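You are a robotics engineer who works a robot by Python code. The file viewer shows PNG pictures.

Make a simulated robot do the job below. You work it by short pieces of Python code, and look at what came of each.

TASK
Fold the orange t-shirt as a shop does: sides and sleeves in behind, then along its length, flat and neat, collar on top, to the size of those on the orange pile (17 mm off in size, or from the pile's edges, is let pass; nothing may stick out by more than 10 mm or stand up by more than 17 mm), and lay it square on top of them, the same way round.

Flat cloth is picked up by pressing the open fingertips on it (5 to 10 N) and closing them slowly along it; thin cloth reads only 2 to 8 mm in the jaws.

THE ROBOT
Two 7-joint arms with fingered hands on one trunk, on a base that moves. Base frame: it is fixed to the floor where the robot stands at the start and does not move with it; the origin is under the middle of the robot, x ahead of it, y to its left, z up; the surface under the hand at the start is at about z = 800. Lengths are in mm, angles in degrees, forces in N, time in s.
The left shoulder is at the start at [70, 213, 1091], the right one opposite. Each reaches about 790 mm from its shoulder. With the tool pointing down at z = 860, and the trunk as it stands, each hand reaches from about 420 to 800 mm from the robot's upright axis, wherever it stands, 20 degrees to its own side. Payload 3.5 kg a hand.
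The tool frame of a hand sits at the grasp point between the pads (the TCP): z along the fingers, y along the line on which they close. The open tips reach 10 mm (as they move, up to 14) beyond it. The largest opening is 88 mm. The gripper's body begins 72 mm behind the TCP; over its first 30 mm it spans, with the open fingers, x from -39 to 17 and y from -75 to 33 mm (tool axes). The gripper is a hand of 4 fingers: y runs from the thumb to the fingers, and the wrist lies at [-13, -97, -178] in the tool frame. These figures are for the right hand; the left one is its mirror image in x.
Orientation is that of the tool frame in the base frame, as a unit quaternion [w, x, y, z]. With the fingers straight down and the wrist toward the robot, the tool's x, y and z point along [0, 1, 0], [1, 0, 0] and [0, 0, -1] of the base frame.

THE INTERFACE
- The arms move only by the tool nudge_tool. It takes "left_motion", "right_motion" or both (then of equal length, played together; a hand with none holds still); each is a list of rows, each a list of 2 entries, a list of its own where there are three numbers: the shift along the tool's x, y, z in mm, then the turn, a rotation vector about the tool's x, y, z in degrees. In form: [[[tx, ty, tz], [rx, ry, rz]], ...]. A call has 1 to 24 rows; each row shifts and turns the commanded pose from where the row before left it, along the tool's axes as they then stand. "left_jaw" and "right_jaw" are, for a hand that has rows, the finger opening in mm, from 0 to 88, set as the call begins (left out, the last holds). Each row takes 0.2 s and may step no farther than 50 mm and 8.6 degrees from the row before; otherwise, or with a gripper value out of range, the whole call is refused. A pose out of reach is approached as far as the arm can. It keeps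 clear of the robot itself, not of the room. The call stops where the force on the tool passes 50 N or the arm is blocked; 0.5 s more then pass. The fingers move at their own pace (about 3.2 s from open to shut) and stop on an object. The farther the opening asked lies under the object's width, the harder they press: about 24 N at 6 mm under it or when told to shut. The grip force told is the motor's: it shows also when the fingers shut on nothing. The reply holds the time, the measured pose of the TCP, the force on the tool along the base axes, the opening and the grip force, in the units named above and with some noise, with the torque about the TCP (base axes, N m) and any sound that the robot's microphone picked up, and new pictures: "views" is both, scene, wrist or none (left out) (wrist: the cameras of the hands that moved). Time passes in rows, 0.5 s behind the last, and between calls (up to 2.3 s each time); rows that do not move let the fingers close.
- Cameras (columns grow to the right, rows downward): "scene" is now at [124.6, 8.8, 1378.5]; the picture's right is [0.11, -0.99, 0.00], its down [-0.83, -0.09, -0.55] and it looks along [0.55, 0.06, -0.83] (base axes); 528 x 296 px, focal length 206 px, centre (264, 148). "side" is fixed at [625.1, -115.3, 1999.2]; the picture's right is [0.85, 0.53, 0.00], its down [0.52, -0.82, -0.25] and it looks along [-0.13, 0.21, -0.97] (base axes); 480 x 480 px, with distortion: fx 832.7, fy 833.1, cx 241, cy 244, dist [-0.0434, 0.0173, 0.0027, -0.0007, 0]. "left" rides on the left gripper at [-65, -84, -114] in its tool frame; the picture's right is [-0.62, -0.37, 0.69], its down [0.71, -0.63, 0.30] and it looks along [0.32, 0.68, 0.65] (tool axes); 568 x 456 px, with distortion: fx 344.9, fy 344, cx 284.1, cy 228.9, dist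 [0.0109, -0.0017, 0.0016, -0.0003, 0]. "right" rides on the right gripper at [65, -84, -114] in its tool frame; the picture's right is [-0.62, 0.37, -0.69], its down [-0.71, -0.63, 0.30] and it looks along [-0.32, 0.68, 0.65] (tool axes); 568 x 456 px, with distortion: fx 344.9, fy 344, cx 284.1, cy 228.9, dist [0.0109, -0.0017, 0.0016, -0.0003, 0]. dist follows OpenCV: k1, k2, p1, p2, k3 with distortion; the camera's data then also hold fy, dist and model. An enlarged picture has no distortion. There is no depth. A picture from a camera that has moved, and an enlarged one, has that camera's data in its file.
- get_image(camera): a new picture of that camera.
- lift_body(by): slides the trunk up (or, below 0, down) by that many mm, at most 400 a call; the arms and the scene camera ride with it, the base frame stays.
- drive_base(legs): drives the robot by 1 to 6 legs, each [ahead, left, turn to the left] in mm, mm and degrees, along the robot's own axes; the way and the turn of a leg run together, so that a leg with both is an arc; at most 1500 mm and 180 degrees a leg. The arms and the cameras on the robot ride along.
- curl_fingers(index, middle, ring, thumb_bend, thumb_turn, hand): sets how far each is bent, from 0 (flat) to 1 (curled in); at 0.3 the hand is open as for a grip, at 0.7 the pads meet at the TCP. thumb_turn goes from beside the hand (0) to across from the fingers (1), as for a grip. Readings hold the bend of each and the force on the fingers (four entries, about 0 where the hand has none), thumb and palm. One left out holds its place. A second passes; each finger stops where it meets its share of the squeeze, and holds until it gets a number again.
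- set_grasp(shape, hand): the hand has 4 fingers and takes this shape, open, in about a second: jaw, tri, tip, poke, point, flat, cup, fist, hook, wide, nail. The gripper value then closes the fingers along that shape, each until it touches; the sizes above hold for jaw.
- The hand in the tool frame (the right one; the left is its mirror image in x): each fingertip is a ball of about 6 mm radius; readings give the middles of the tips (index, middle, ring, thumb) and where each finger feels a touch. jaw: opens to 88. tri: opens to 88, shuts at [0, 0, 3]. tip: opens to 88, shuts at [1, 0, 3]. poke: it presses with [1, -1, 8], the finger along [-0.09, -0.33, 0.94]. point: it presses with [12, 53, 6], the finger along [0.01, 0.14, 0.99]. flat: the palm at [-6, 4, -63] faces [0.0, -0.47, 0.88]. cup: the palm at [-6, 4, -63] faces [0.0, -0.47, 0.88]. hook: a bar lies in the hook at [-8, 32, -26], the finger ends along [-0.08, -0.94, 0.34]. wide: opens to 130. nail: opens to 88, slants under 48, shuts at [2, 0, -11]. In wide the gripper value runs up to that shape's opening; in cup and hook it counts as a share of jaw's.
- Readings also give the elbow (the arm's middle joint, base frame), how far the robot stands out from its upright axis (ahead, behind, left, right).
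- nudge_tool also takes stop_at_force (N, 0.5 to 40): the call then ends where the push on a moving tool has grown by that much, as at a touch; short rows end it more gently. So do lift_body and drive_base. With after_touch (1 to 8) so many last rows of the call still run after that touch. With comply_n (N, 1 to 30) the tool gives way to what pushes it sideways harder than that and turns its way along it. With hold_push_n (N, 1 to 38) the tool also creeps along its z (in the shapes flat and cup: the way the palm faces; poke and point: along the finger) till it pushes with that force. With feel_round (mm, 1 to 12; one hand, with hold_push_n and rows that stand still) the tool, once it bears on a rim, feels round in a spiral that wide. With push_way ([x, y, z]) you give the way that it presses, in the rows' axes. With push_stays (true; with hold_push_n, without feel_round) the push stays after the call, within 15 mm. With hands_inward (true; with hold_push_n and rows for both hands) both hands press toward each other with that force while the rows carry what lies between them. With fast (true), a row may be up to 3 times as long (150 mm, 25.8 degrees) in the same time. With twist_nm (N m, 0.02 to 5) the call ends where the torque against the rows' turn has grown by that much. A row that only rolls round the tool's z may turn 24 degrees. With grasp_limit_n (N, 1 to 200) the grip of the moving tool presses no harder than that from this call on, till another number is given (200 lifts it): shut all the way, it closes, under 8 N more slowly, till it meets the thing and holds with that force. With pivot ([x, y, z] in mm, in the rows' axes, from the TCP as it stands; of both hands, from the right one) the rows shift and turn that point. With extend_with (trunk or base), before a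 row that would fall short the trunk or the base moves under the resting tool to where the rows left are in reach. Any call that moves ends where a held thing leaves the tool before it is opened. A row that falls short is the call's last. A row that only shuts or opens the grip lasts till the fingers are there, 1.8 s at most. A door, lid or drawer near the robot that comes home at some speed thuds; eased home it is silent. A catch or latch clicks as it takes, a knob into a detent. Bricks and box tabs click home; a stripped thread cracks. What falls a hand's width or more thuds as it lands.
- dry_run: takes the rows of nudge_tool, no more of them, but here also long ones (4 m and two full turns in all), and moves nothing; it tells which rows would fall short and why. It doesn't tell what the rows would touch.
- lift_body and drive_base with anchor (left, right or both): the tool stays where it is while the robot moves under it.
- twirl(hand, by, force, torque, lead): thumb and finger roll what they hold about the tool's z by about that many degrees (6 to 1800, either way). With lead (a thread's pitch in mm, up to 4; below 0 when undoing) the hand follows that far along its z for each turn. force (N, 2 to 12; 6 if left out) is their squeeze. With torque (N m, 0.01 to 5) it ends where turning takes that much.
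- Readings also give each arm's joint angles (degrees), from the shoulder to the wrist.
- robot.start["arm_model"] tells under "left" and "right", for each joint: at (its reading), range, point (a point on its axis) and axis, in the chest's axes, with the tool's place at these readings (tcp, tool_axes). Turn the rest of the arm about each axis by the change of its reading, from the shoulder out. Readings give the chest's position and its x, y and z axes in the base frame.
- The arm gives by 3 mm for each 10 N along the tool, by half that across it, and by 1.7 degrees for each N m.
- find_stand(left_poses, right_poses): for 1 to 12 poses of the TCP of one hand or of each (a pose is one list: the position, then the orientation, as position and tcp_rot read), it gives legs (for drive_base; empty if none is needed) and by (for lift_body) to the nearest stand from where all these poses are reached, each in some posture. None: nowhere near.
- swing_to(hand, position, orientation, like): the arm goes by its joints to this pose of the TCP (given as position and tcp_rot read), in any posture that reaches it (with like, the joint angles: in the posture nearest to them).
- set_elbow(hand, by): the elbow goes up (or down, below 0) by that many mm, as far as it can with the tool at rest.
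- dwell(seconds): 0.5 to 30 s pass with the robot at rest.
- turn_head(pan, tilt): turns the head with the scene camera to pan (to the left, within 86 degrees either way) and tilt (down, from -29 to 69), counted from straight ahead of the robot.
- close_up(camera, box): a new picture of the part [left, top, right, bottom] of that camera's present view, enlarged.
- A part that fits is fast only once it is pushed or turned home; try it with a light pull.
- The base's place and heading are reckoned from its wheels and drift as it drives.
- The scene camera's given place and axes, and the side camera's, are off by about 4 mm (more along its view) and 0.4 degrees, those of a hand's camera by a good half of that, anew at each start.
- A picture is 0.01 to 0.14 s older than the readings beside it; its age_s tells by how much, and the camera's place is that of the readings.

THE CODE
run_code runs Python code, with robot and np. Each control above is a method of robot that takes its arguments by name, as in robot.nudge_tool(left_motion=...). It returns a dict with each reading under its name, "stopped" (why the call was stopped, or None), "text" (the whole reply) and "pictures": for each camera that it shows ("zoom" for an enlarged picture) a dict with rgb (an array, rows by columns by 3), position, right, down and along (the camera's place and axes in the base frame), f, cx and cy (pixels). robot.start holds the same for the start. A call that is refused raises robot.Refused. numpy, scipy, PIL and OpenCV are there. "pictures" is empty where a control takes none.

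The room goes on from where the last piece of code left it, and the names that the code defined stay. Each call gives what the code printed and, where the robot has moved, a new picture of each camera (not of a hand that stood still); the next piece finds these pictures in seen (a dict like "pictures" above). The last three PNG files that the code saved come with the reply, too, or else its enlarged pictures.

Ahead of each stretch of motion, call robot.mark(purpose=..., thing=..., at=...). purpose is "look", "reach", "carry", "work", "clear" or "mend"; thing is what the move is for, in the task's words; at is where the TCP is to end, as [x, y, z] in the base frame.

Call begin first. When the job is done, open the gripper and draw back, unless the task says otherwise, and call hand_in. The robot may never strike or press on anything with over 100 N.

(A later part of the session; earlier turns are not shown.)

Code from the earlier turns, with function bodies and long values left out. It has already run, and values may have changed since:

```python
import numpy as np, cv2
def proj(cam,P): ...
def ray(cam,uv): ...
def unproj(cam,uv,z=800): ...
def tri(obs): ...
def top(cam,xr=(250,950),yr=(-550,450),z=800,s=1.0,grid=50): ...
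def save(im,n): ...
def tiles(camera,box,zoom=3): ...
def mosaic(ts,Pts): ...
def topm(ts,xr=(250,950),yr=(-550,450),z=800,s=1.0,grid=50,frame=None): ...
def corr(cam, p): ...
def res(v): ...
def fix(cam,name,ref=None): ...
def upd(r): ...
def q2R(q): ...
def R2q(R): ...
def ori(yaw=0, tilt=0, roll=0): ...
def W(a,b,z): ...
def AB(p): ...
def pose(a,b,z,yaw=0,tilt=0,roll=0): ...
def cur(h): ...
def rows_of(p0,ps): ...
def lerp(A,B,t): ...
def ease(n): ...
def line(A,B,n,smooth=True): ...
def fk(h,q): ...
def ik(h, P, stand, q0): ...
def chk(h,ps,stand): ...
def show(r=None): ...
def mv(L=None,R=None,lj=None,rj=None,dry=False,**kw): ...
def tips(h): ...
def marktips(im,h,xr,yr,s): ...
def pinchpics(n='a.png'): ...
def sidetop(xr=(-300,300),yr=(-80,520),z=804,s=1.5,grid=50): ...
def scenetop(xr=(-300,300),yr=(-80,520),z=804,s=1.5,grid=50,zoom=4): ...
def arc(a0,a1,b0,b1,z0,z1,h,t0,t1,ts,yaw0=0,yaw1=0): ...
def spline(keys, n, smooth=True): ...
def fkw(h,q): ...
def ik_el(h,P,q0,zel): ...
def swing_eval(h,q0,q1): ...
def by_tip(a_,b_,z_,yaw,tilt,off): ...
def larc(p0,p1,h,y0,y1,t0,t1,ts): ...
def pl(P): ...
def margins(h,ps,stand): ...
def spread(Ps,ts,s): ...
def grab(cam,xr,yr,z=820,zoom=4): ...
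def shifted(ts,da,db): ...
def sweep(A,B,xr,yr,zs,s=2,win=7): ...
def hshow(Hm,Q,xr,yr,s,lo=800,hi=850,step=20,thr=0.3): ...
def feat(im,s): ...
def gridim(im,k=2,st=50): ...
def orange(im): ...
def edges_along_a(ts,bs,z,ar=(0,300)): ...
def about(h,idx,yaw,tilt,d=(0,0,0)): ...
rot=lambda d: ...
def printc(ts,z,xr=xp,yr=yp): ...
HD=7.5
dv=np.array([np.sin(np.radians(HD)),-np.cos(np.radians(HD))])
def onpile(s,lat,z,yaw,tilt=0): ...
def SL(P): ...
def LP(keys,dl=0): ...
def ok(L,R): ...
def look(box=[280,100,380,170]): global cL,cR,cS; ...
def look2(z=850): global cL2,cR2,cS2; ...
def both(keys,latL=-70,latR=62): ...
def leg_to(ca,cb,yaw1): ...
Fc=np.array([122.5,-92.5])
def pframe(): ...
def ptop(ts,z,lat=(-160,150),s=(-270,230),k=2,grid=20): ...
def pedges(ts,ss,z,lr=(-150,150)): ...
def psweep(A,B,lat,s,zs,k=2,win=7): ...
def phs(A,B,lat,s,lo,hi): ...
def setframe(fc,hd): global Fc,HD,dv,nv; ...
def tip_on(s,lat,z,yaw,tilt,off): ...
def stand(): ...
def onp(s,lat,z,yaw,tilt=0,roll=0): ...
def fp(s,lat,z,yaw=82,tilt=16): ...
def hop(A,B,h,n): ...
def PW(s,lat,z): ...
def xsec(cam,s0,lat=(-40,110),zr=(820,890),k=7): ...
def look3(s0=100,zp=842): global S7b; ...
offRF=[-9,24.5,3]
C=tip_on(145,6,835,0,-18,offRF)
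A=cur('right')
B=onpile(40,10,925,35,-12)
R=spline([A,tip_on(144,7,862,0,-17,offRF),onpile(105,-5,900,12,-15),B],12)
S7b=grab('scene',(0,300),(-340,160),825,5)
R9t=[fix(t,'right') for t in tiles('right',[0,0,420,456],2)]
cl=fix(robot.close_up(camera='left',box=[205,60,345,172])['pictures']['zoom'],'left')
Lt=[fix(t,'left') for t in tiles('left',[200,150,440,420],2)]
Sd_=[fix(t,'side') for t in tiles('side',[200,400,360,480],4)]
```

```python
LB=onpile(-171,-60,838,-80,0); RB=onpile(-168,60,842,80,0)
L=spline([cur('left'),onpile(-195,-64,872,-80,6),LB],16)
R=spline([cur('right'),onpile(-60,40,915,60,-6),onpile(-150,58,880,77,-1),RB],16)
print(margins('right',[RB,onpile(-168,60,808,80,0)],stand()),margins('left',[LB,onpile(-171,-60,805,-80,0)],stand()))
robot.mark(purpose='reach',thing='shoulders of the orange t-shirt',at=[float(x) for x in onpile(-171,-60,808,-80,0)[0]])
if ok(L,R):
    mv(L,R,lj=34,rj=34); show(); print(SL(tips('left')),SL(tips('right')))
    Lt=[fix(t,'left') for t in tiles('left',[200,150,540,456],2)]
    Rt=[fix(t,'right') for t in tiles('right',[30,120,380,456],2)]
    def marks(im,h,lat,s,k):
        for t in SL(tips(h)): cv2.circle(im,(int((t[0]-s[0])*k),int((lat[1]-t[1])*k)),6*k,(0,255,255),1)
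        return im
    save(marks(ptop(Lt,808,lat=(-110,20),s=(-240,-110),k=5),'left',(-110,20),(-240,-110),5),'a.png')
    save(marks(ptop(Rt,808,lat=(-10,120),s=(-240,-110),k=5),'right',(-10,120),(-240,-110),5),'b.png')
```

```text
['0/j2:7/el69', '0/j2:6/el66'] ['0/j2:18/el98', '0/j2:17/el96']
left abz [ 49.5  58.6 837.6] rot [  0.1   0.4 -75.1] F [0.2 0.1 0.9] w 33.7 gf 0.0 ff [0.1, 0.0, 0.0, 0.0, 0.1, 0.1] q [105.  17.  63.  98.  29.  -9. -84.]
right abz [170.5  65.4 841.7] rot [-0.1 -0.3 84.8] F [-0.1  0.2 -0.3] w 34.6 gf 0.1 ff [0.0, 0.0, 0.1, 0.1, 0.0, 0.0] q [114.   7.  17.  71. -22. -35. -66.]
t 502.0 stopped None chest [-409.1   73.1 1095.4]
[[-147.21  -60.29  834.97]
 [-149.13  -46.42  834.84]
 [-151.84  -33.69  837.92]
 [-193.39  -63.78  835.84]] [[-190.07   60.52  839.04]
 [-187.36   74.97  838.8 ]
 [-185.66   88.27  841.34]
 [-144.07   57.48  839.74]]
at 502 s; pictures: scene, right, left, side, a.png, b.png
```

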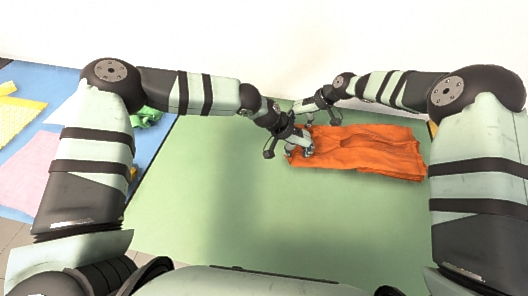

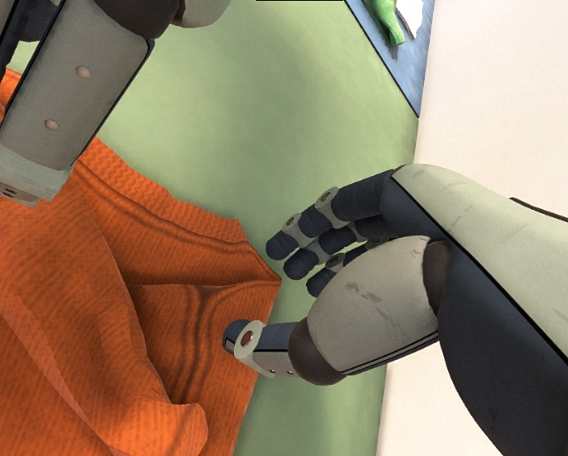

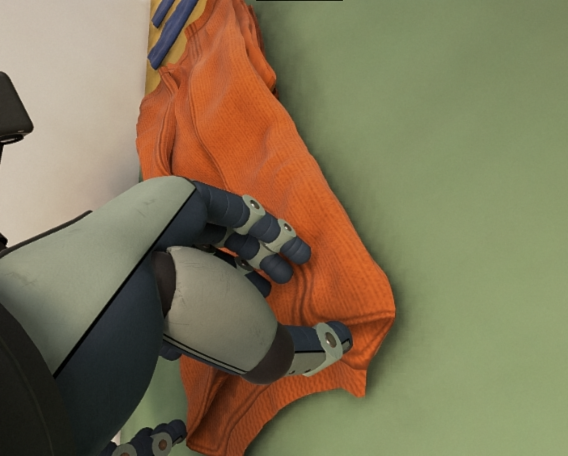

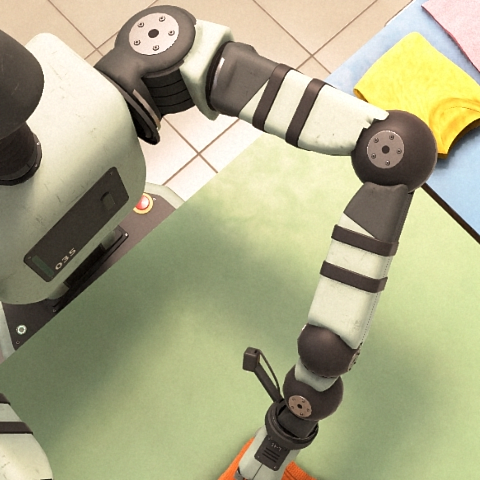

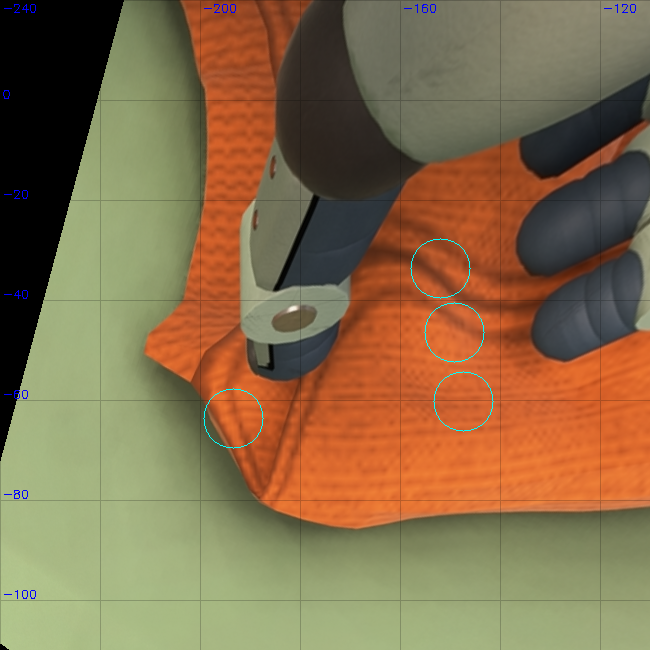

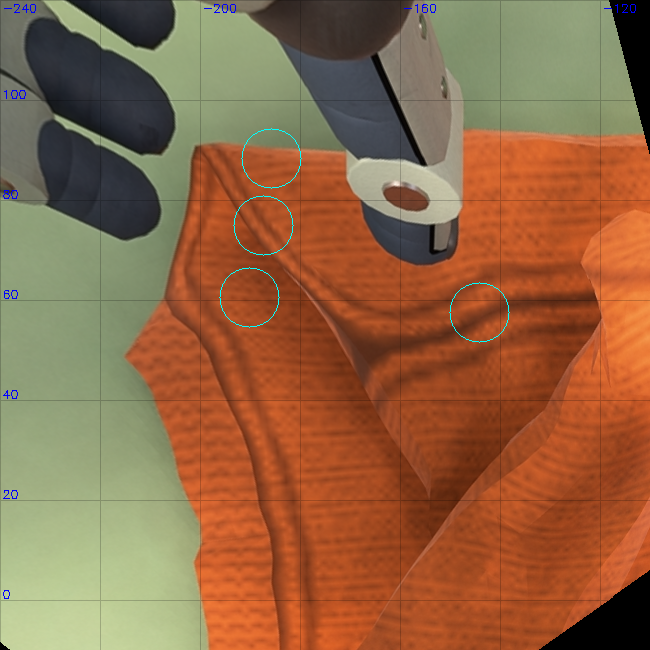

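```python
LC=onpile(-170,-60,809,-80,0); RC=onpile(-171,60,813,80,0)
mv(line(cur('left'),LC,6),line(cur('right'),RC,6)); show()
z=[[[0,0,0],[0,0,0]]]
r=upd(robot.nudge_tool(left_motion=z*6,right_motion=z*6,hold_push_n=6.5)); show(); print(SL(tips('left')),SL(tips('right')))
pinchpics('a.png')
```

```text
left abz [ 49.6  58.5 810. ] rot [  0.   -0.2 -74.8] F [-0.4  0.1  2.1] w 33.9 gf 0.1 ff [0.0, 0.0, 0.0, 0.0, 0.0, 0.0] q [102.  17.  61.  97.  26.  -6. -86.]
right abz [168.4  70.4 814.2] rot [ 0.  0. 85.] F [ 0.6 -0.2  2. ] w 34.9 gf 0.0 ff [0.0, 0.0, 0.0, 0.0, 0.0, 0.0] q [110.   6.  17.  68. -22. -34. -67.]
t 503.6 stopped None chest [-409.6   73.2 1095.4]
left abz [ 49.6  57.6 809.3] rot [ -0.1  -0.5 -74.8] F [-0.   0.8  7.2] w 32.7 gf 0.0 ff [0.0, 0.0, 0.0, 0.0, 0.0, 0.1] q [101.  17.  61.  97.  26.  -6. -86.]
right abz [168.6  70.4 813.1] rot [-0.2  0.2 85. ] F [ 0.3 -1.1  6. ] w 35.2 gf 0.0 ff [0.0, 0.1, 0.0, 0.0, 0.1, 0.1] q [110.   6.  17.  68. -22. -34. -67.]
t 505.2 stopped None chest [-410.9   73.5 1095.6]
[[-147.23  -60.85  804.85]
 [-148.15  -46.29  806.92]
 [-150.98  -33.61  810.07]
 [-192.32  -63.93  807.21]] [[-195.17   58.91  810.31]
 [-192.51   73.37  810.02]
 [-190.88   86.69  812.52]
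 [-148.94   55.62  810.79]]
at 505 s; pictures: scene, right, left, side, a.png
```

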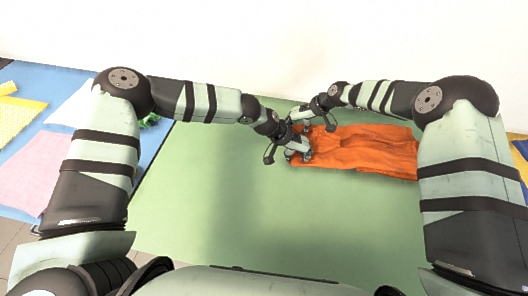

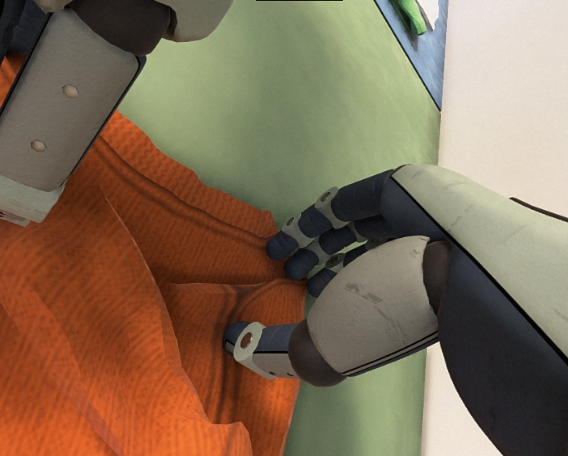

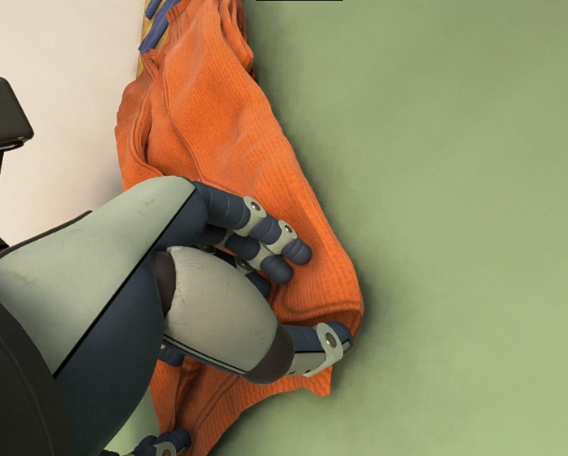

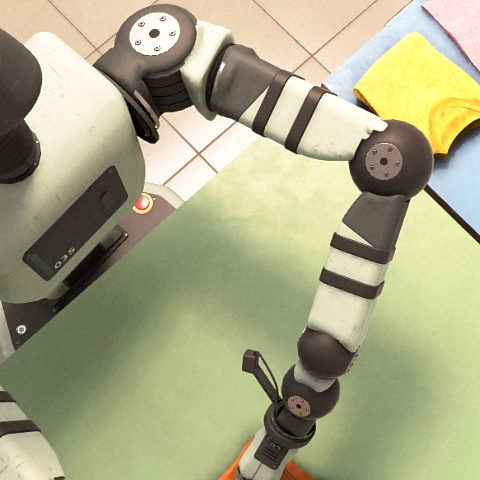

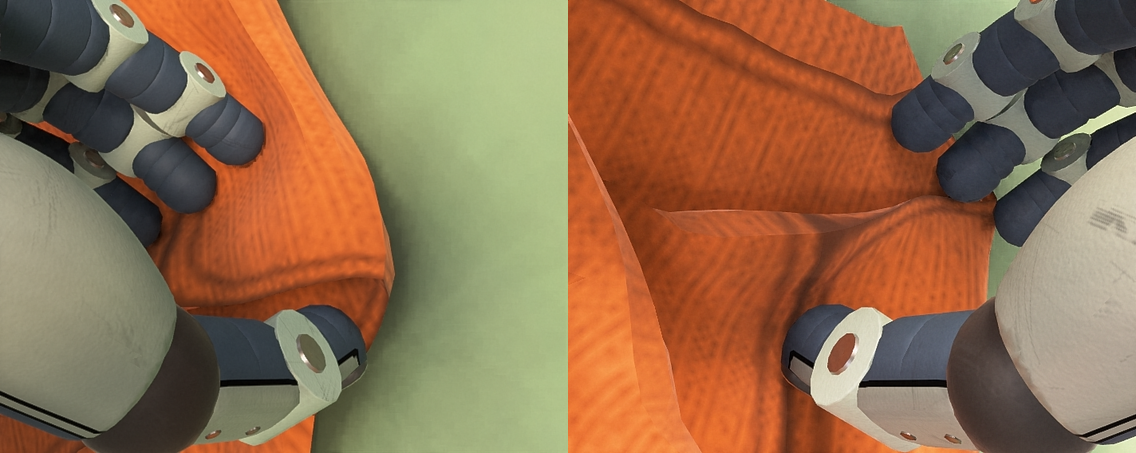

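```python
def shifted(h,ds,dl,dz=0):
    p,R=cur(h); return (p+PW(ds,dl,dz)-PW(0,0,0),R)
A=cur('left'); B=shifted('left',13,2); Ar=cur('right'); Br=shifted('right',13,-2)
mv(line(A,B,6,False)+[B]*5,line(Ar,Br,6,False)+[Br]*5,lj=0,rj=0,hold_push_n=6.5,grasp_limit_n=12); show(); print(SL(tips('left')),SL(tips('right')))
pinchpics('a.png')
robot.mark(purpose='work',thing='collar half of the orange t-shirt',at=[float(x) for x in onpile(160,-58,860,-82,-15)[0]])
LB=onpile(-155,-58,836,-80,0); RB=onpile(-155,58,840,80,0)
mv(line(cur('left'),LB,5),line(cur('right'),RB,5)); show()
pinchpics('b.png')
```

```text
left abz [ 52.8  44.9 809.1] rot [  0.   -0.3 -74.8] F [ 0.1 -0.5  5.1] w 0.0 gf 11.9 ff [0.0, 0.0, 0.0, 0.1, 0.1, 0.1] q [101.  14.  61.  95.  26.  -6. -85.]
right abz [168.4  58.4 814.1] rot [ 0.2 -0.2 85. ] F [1.  0.4 6.5] w 0.0 gf 12.4 ff [0.0, 0.0, 0.0, 0.1, 0.0, 0.0] q [110.   7.  16.  69. -23. -34. -68.]
t 507.9 stopped None chest [-410.5   73.3 1095.6]
[[-154.23  -64.44  806.18]
 [-156.15  -48.22  806.64]
 [-162.04  -35.38  809.48]
 [-164.23  -58.01  805.57]] [[-164.58   53.25  810.02]
 [-160.79   68.42  809.7 ]
 [-155.14   82.45  814.18]
 [-150.04   56.77  811.26]]
left abz [ 51.9  43.7 832.9] rot [  0.1  -0.1 -74.8] F [-0.2  0.1  0.8] w 0.0 gf 12.0 ff [0.1, 0.1, 0.1, 0.0, 0.0, 0.0] q [104.  14.  63.  96.  28.  -8. -82.]
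right abz [167.7  52.1 836.6] rot [ 0.1  0.1 85.1] F [ 0.1  0.  -0.1] w 0.0 gf 12.1 ff [0.0, 0.1, 0.0, 0.1, 0.0, 0.0] q [114.   8.  16.  72. -24. -35. -67.]
t 509.3 stopped None chest [-409.2   73.1 1095.4]
at 509 s; pictures: scene, right, left, side, a.png, b.png
```

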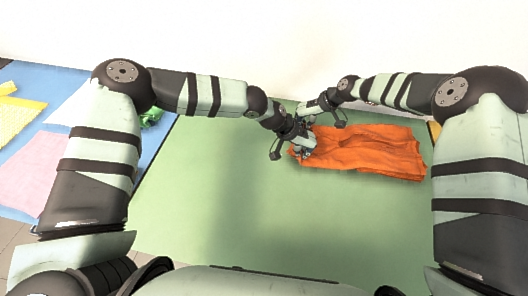

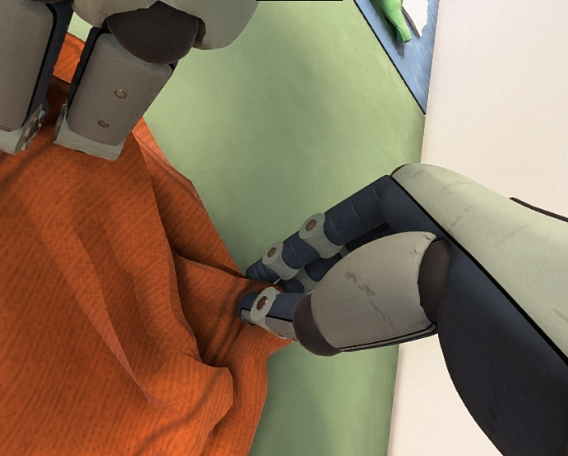

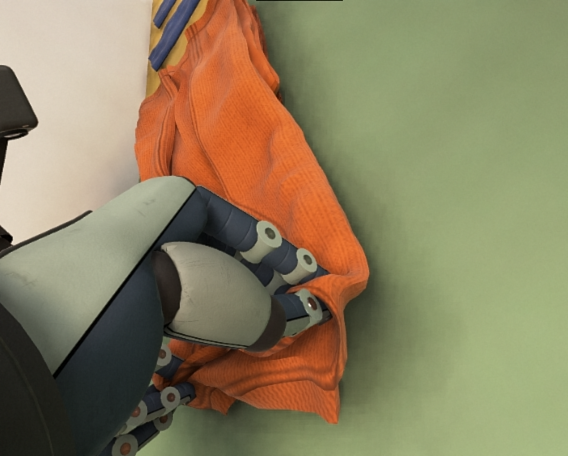

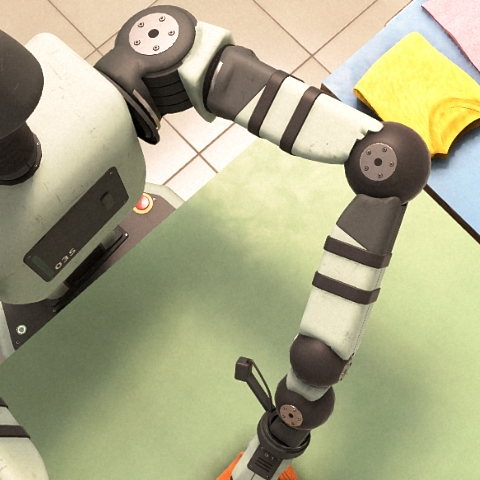

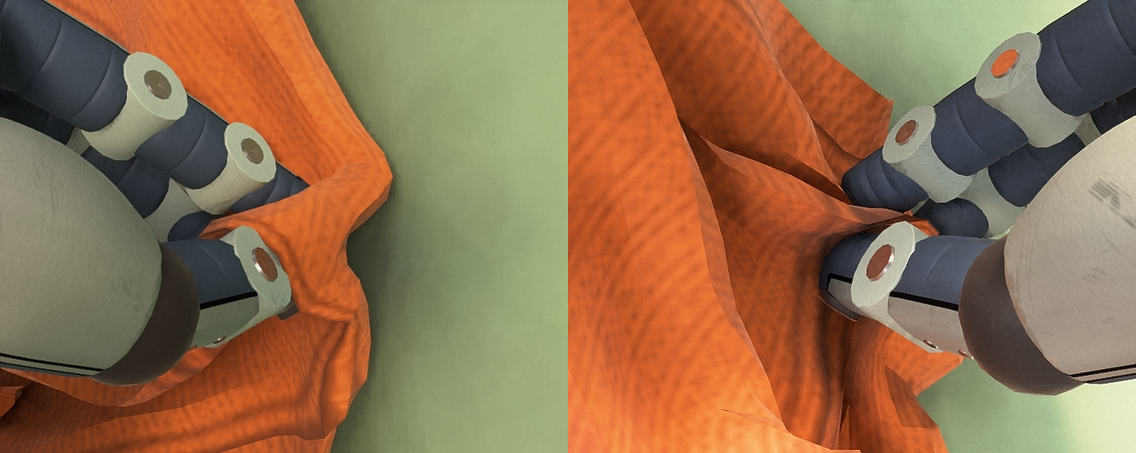

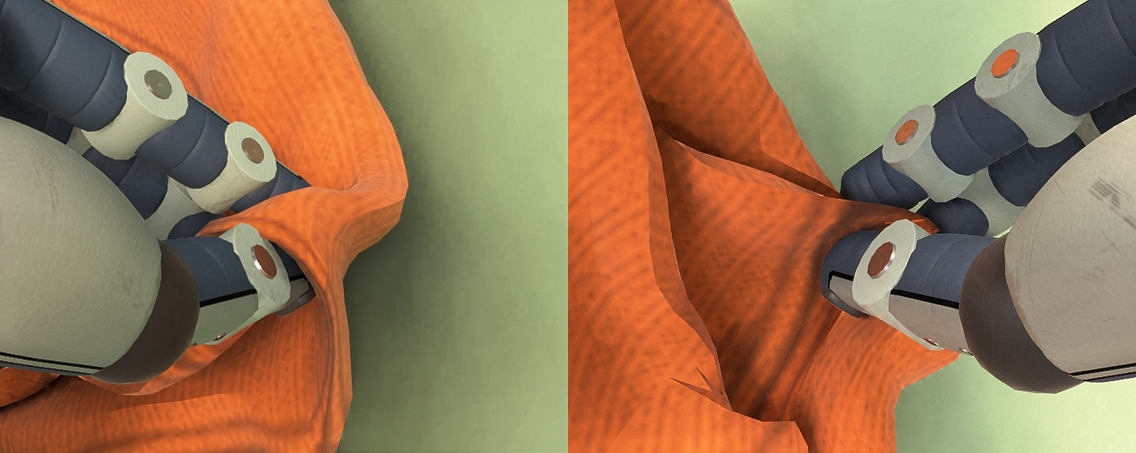

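```python
def arc(angs,R_=156,pv=(-5,835)):
    return [(pv[0]-R_*np.cos(np.radians(a)),pv[1]+R_*np.sin(np.radians(a))) for a in angs]
pts=arc([20,40,60,78],154)
KL=[cur('left')]+[onpile(s,-58,z,-81,0) for s,z in pts]; KR=[cur('right')]+[onpile(s,58,z+4,81,0) for s,z in pts]
L=spline(KL,14); R=spline(KR,14)
for st in ((-410,-130,5,1095),(-410,-180,5,1095)):
    print(st,margins('left',[KL[-1],onpile(165,-60,860,-82,-15),onpile(215,-60,850,-82,0)],st),margins('right',[KR[-1],onpile(165,58,860,82,15),onpile(220,58,850,82,0)],st))
if ok(L,R):
    mv(L,R); show()
    pinchpics('a.png')
    save(robot.close_up(camera='scene',box=[290,70,440,190])['pictures']['zoom']['rgb'],'b.png')
```

```text
(-410, -130, 5, 1095) ['0/j2:28/el98', '9/j2:-19/el53', '0/j2:-19/el52'] ['0/j2:1/el57', '0/j2:30/el55', '0/j2:25/el54']
(-410, -180, 5, 1095) ['0/j2:35/el99', '0/j2:-13/el65', '0/j2:-9/el68'] ['0/j2:-6/el47', '0/j2:24/el58', '0/j2:20/el57']
left abz [ 63.  -74.9 985.2] rot [ -0.2   0.2 -76.4] F [0.1 0.  0.6] w 0.0 gf 12.1 ff [0.0, 0.0, 0.0, 0.0, 0.0, 0.0] q [119.  -5.  73.  74.  36. -27. -70.]
right abz [177.6 -63.7 990. ] rot [-0.1  0.4 86.1] F [ 0.   0.  -0.3] w 0.0 gf 11.9 ff [0.0, 0.1, 0.0, 0.1, 0.0, 0.0] q [131.  21.  12.  69. -28. -59. -65.]
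t 512.8 stopped None chest [-409.4   72.2 1095.7]
at 514 s; pictures: scene, right, left, side, a.png, b.png
```

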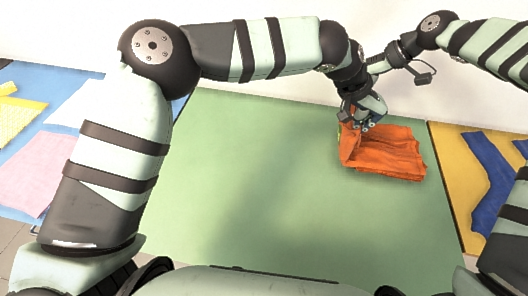

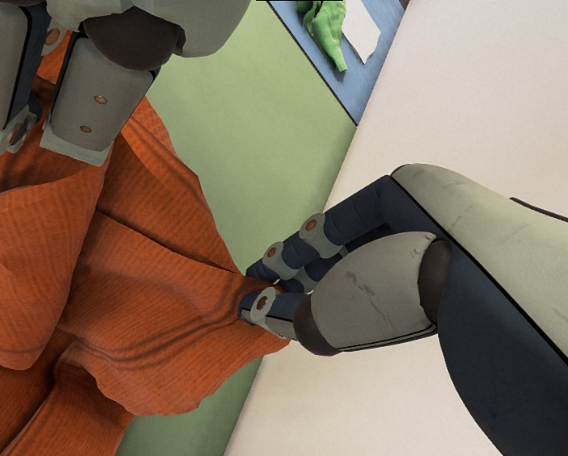

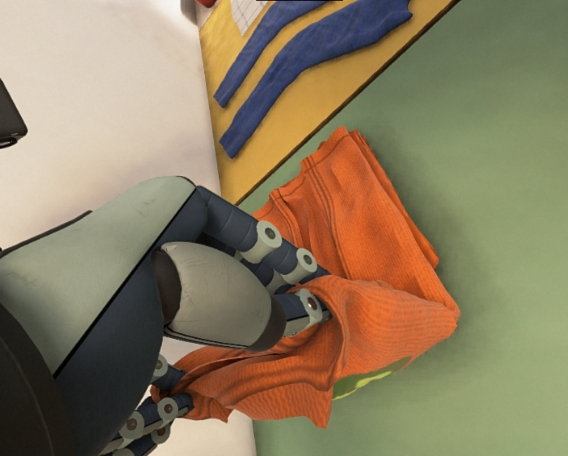

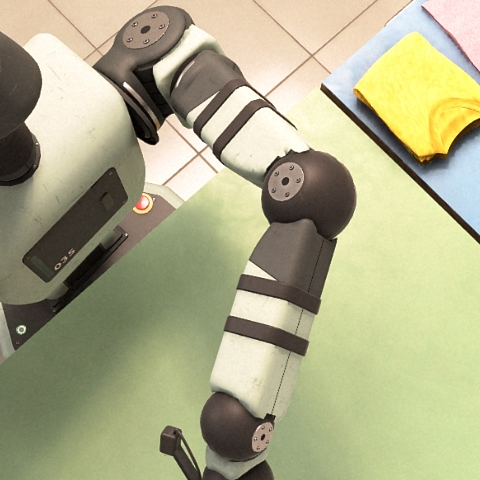

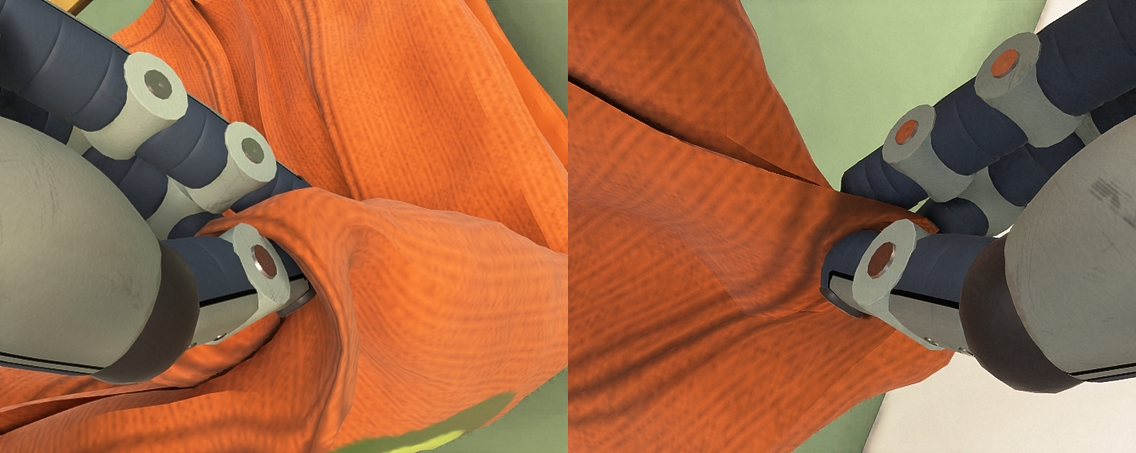

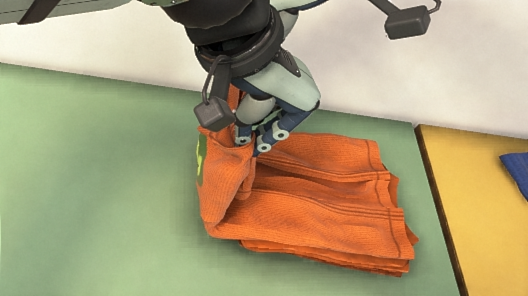

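```python
save(robot.close_up(camera='left',box=[130,220,480,456])['pictures']['zoom']['rgb'],'a.png')
save(robot.close_up(camera='right',box=[0,80,330,456])['pictures']['zoom']['rgb'],'b.png')
save(robot.close_up(camera='scene',box=[315,95,395,185])['pictures']['zoom']['rgb'],'c.png')
```

```text
at 515 s; pictures: a.png, b.png, c.png
```

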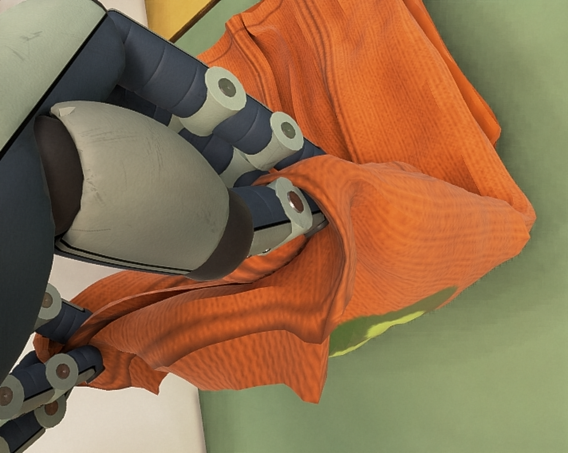

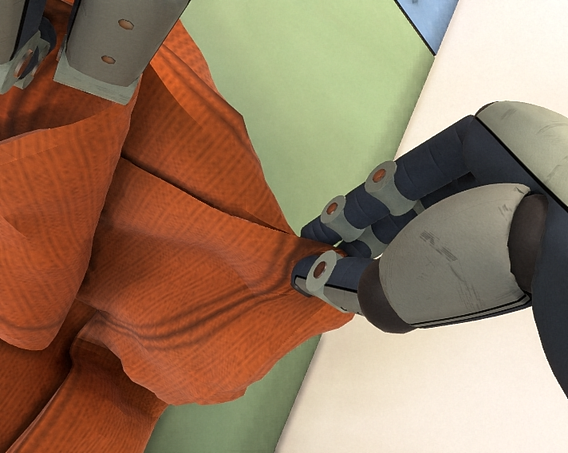

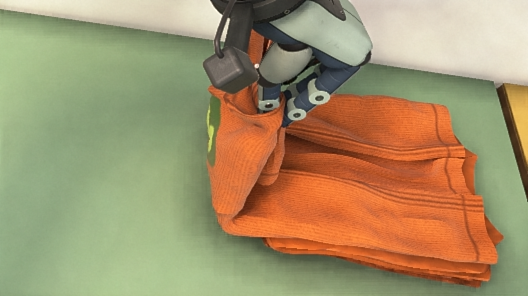

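```python
S8=grab('scene',(0,300),(-340,60),825,5)
Lt=[fix(t,'left') for t in tiles('left',[230,100,520,456],2)]
save(np.hstack([ptop(S8,828,lat=(-130,110),s=(-90,240),k=2),ptop(Lt,828,lat=(-130,110),s=(-90,240),k=2)]),'a.png')
print(SL(np.array(Lt[0]['position'])))
```

```text
[-109.79 -134.6  1104.22]
at 515 s; pictures: a.png
```

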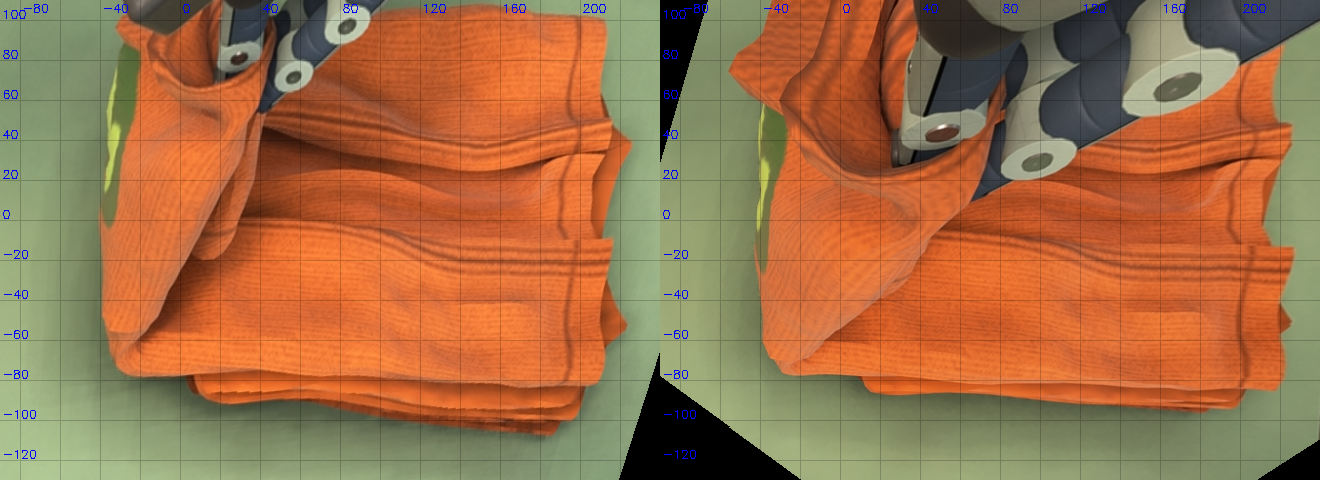

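```python
LB=onpile(-14,-58,1017,-81,0); RB=onpile(-14,58,1019,81,0)
st=(-410,-175,5,1095)
print(margins('left',[LB],st),margins('right',[RB],st))
L=line(cur('left'),LB,6); R=line(cur('right'),RB,6)
if ok(L,R):
    mv(L,R); show()
    S8=grab('scene',(0,300),(-340,60),825,5)
    Lt=[fix(t,'left') for t in tiles('left',[230,100,520,456],2)]
    save(np.hstack([ptop(S8,828,lat=(-130,110),s=(-90,240),k=2),ptop(Lt,828,lat=(-130,110),s=(-90,240),k=2)]),'a.png')
    print(leg_to(-410,-175,5.0))
```

```text
['0/j2:30/el96'] ['0/j2:-2/el49']
left abz [  64.3  -96.4 1017. ] rot [ -0.2   0.3 -75.9] F [-0.2 -0.3  0.7] w 0.0 gf 12.1 ff [0.0, 0.0, 0.0, 0.1, 0.0, 0.1] q [122. -10.  73.  67.  37. -33. -69.]
right abz [ 180.1  -86.7 1019.1] rot [-0.1 -0.3 86.1] F [ 0.1 -0.1 -0.6] w 0.0 gf 12.0 ff [0.1, 0.0, 0.0, 0.0, 0.0, 0.0] q [133.  24.  12.  66. -28. -65. -65.]
t 516.9 stopped None chest [-409.6   71.7 1095.7]
[-21.2, -245.8, 0.3]
at 517 s; pictures: scene, right, left, side, a.png
```

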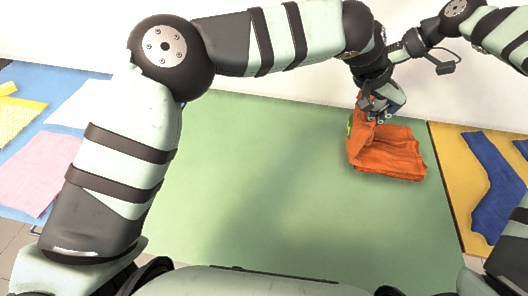

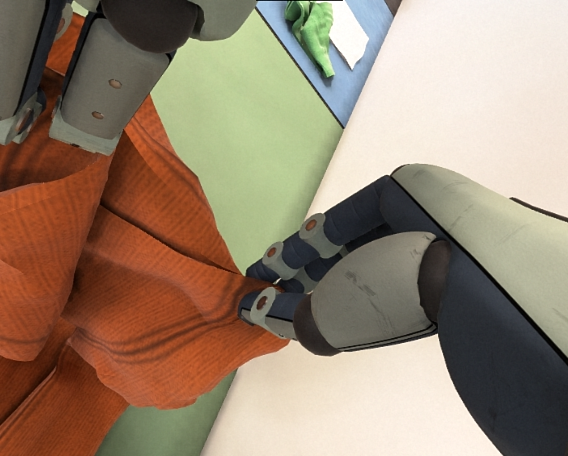

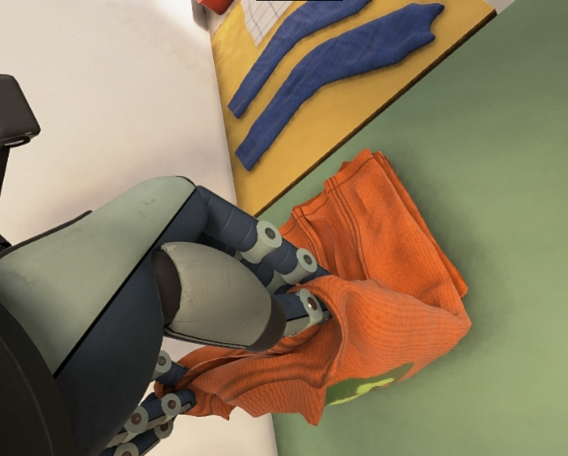

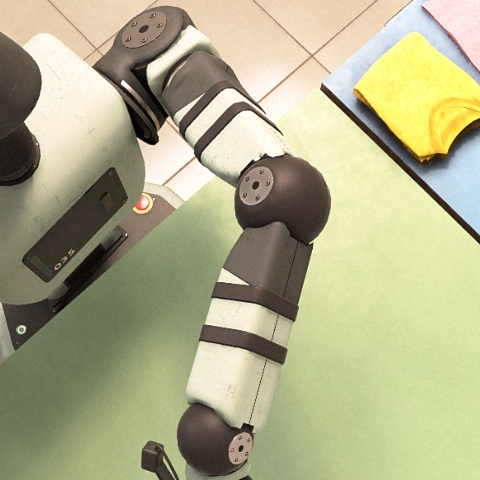

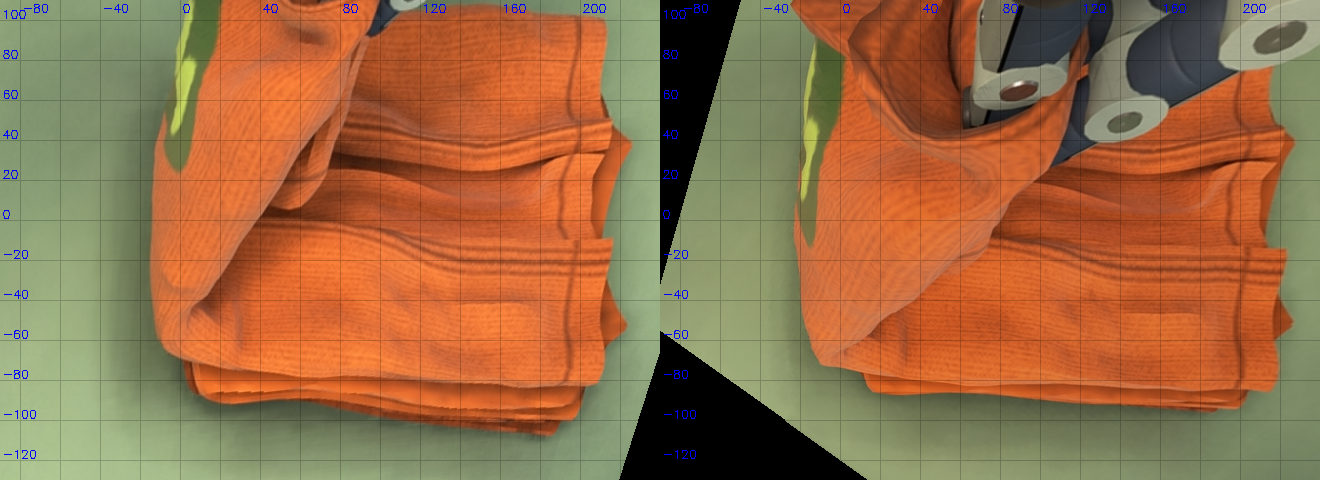

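```python
S8a=S8
robot.mark(purpose='work',thing='collar half of the orange t-shirt',at=[float(x) for x in cur('left')[0]])
r=upd(robot.drive_base(legs=[leg_to(-410,-175,5.0)],anchor='both')); show()
S9=grab('scene',(0,300),(-350,0),825,5)
Lt=[fix(t,'left') for t in tiles('left',[230,100,520,456],2)]
save(np.hstack([ptop(S9,828,lat=(-130,110),s=(-90,240),k=2),ptop(Lt,828,lat=(-130,110),s=(-90,240),k=2)]),'a.png')
print(SL(np.array(S9[0]['position'])), SL(cur('left')[0]), SL(cur('right')[0]))
```

```text
left abz [  65.6 -100.5 1017. ] rot [ -0.3   0.2 -76.1] F [-0.4  0.1  1. ] w 0.0 gf 11.6 ff [0.0, 0.1, 0.1, 0.0, 0.1, 0.0] q [127.  31.  67.  97.  40. -36. -85.]
right abz [ 182.   -91.3 1019.1] rot [ 0.2 -0.2 85.8] F [ 0.1  0.  -0.3] w 0.0 gf 11.6 ff [0.1, 0.0, 0.0, 0.0, 0.0, 0.0] q [123.  -2.  29.  52. -20. -57. -48.]
t 522.9 stopped None chest [-407.6 -178.8 1096. ]
[  16.62 -418.02 1384.6 ] [ -10.55  -57.45 1017.  ] [  -9.6    59.25 1019.1 ]
at 523 s; pictures: scene, right, left, side, a.png
```

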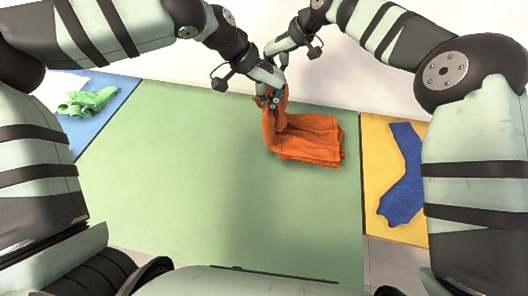

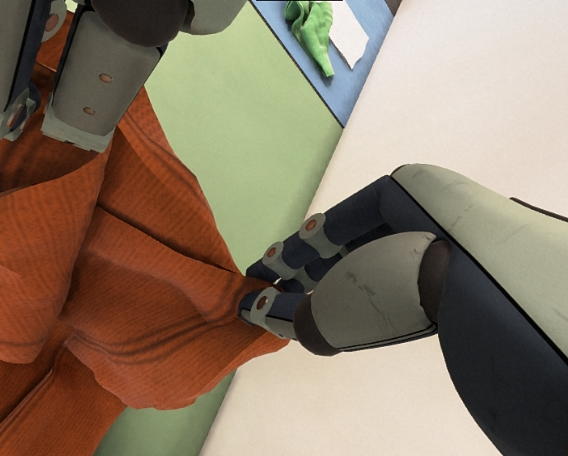

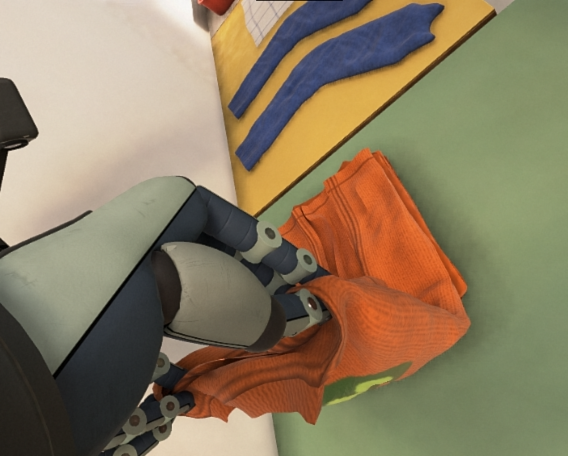

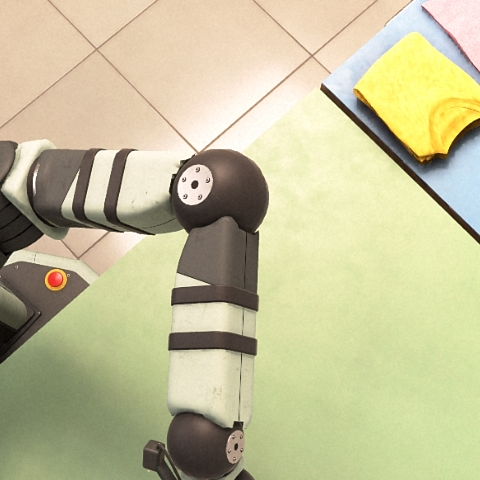

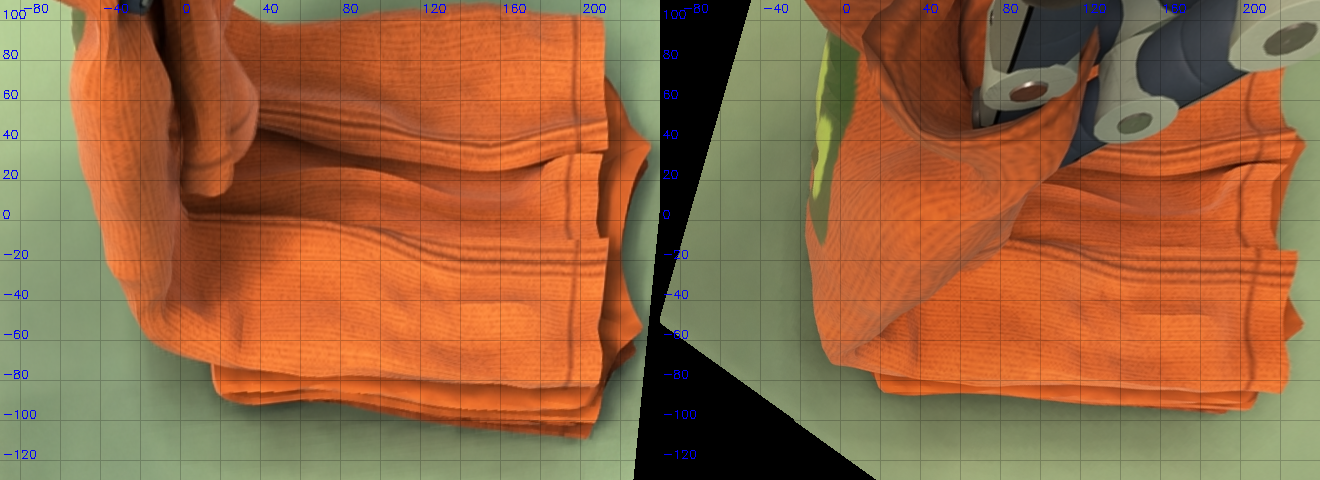

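```python
setframe(Fc+15*dv,HD); print(Fc, SL(cur('left')[0]))
keys=[(35,1013,4),(85,990,8),(122,957,11)]
KL=[cur('left')]+[onpile(s,-58,z,-82,-t) for s,z,t in keys]; KR=[cur('right')]+[onpile(s,60,z+2,82,t) for s,z,t in keys]
L=spline(KL,10); R=spline(KR,10)
print(margins('left',[onpile(162,-58,865,-82,-15),onpile(215,-58,865,-82,-10)],stand()))
if ok(L,R):
    mv(L,R); show()
    save(robot.close_up(camera='scene',box=[255,85,365,175])['pictures']['zoom']['rgb'],'a.png')
```

```text
[ 125.11 -120.94] [ -25.55  -57.45 1017.  ]
['0/j2:-16/el62', '7/j2:-19/el52']
left abz [  77.9 -249.2  956.4] rot [  7.4   9.3 -76.8] F [0.1 0.  0.9] w 0.0 gf 12.3 ff [0.0, 0.0, 0.1, 0.0, 0.1, 0.1] q [121.  -3.  64.  75.  40. -35. -76.]
right abz [ 195.7 -239.6  958.4] rot [ 8.5 -8.6 86.7] F [ 0.5  0.5 -0.3] w 0.0 gf 12.9 ff [0.0, 0.0, 0.0, 0.0, 0.0, 0.1] q [120.  20.  21.  64. -33. -52. -62.]
t 525.9 stopped None chest [-407.2 -180.7 1095.9]
at 526 s; pictures: scene, right, left, side, a.png
```

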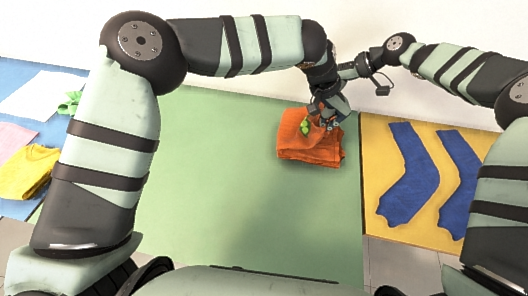

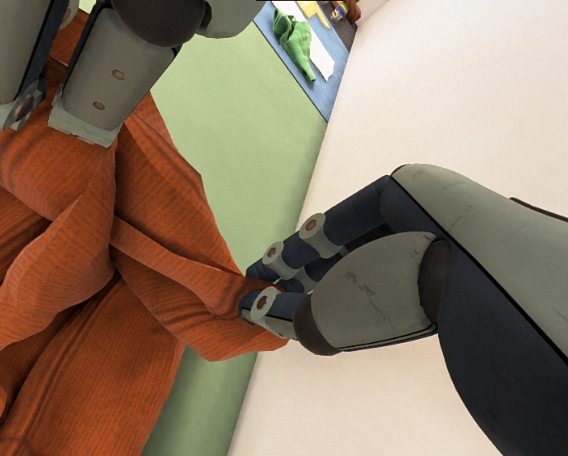

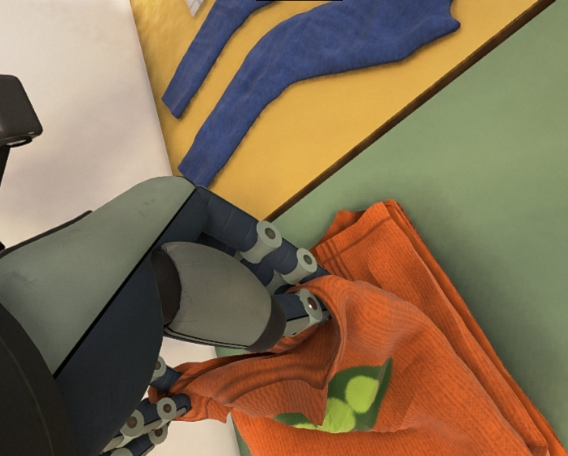

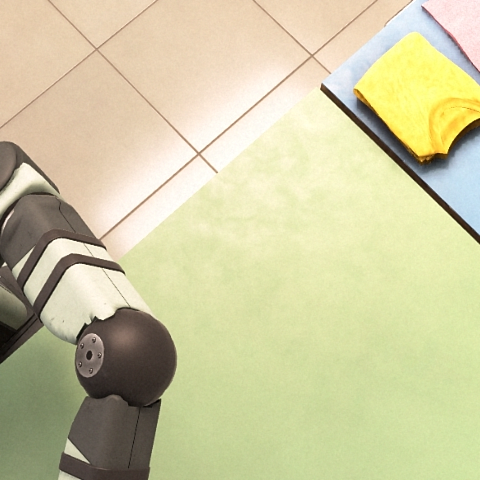

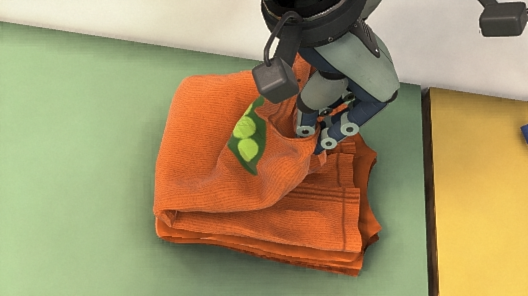

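```python
save(robot.close_up(camera='right',box=[0,130,300,456])['pictures']['zoom']['rgb'],'a.png')
S10=grab('scene',(0,300),(-350,-60),850,5)
save(ptop(S10,845,lat=(-130,130),s=(-50,240),k=3),'b.png')
Rt=[fix(t,'right') for t in tiles('right',[0,100,330,456],2)]
print(SL(np.array(Rt[0]['position'])))
save(ptop(Rt,845,lat=(-130,130),s=(-50,240),k=3),'c.png')
```

```text
[ 215.07  -16.96 1051.11]
at 527 s; pictures: a.png, b.png, c.png
```

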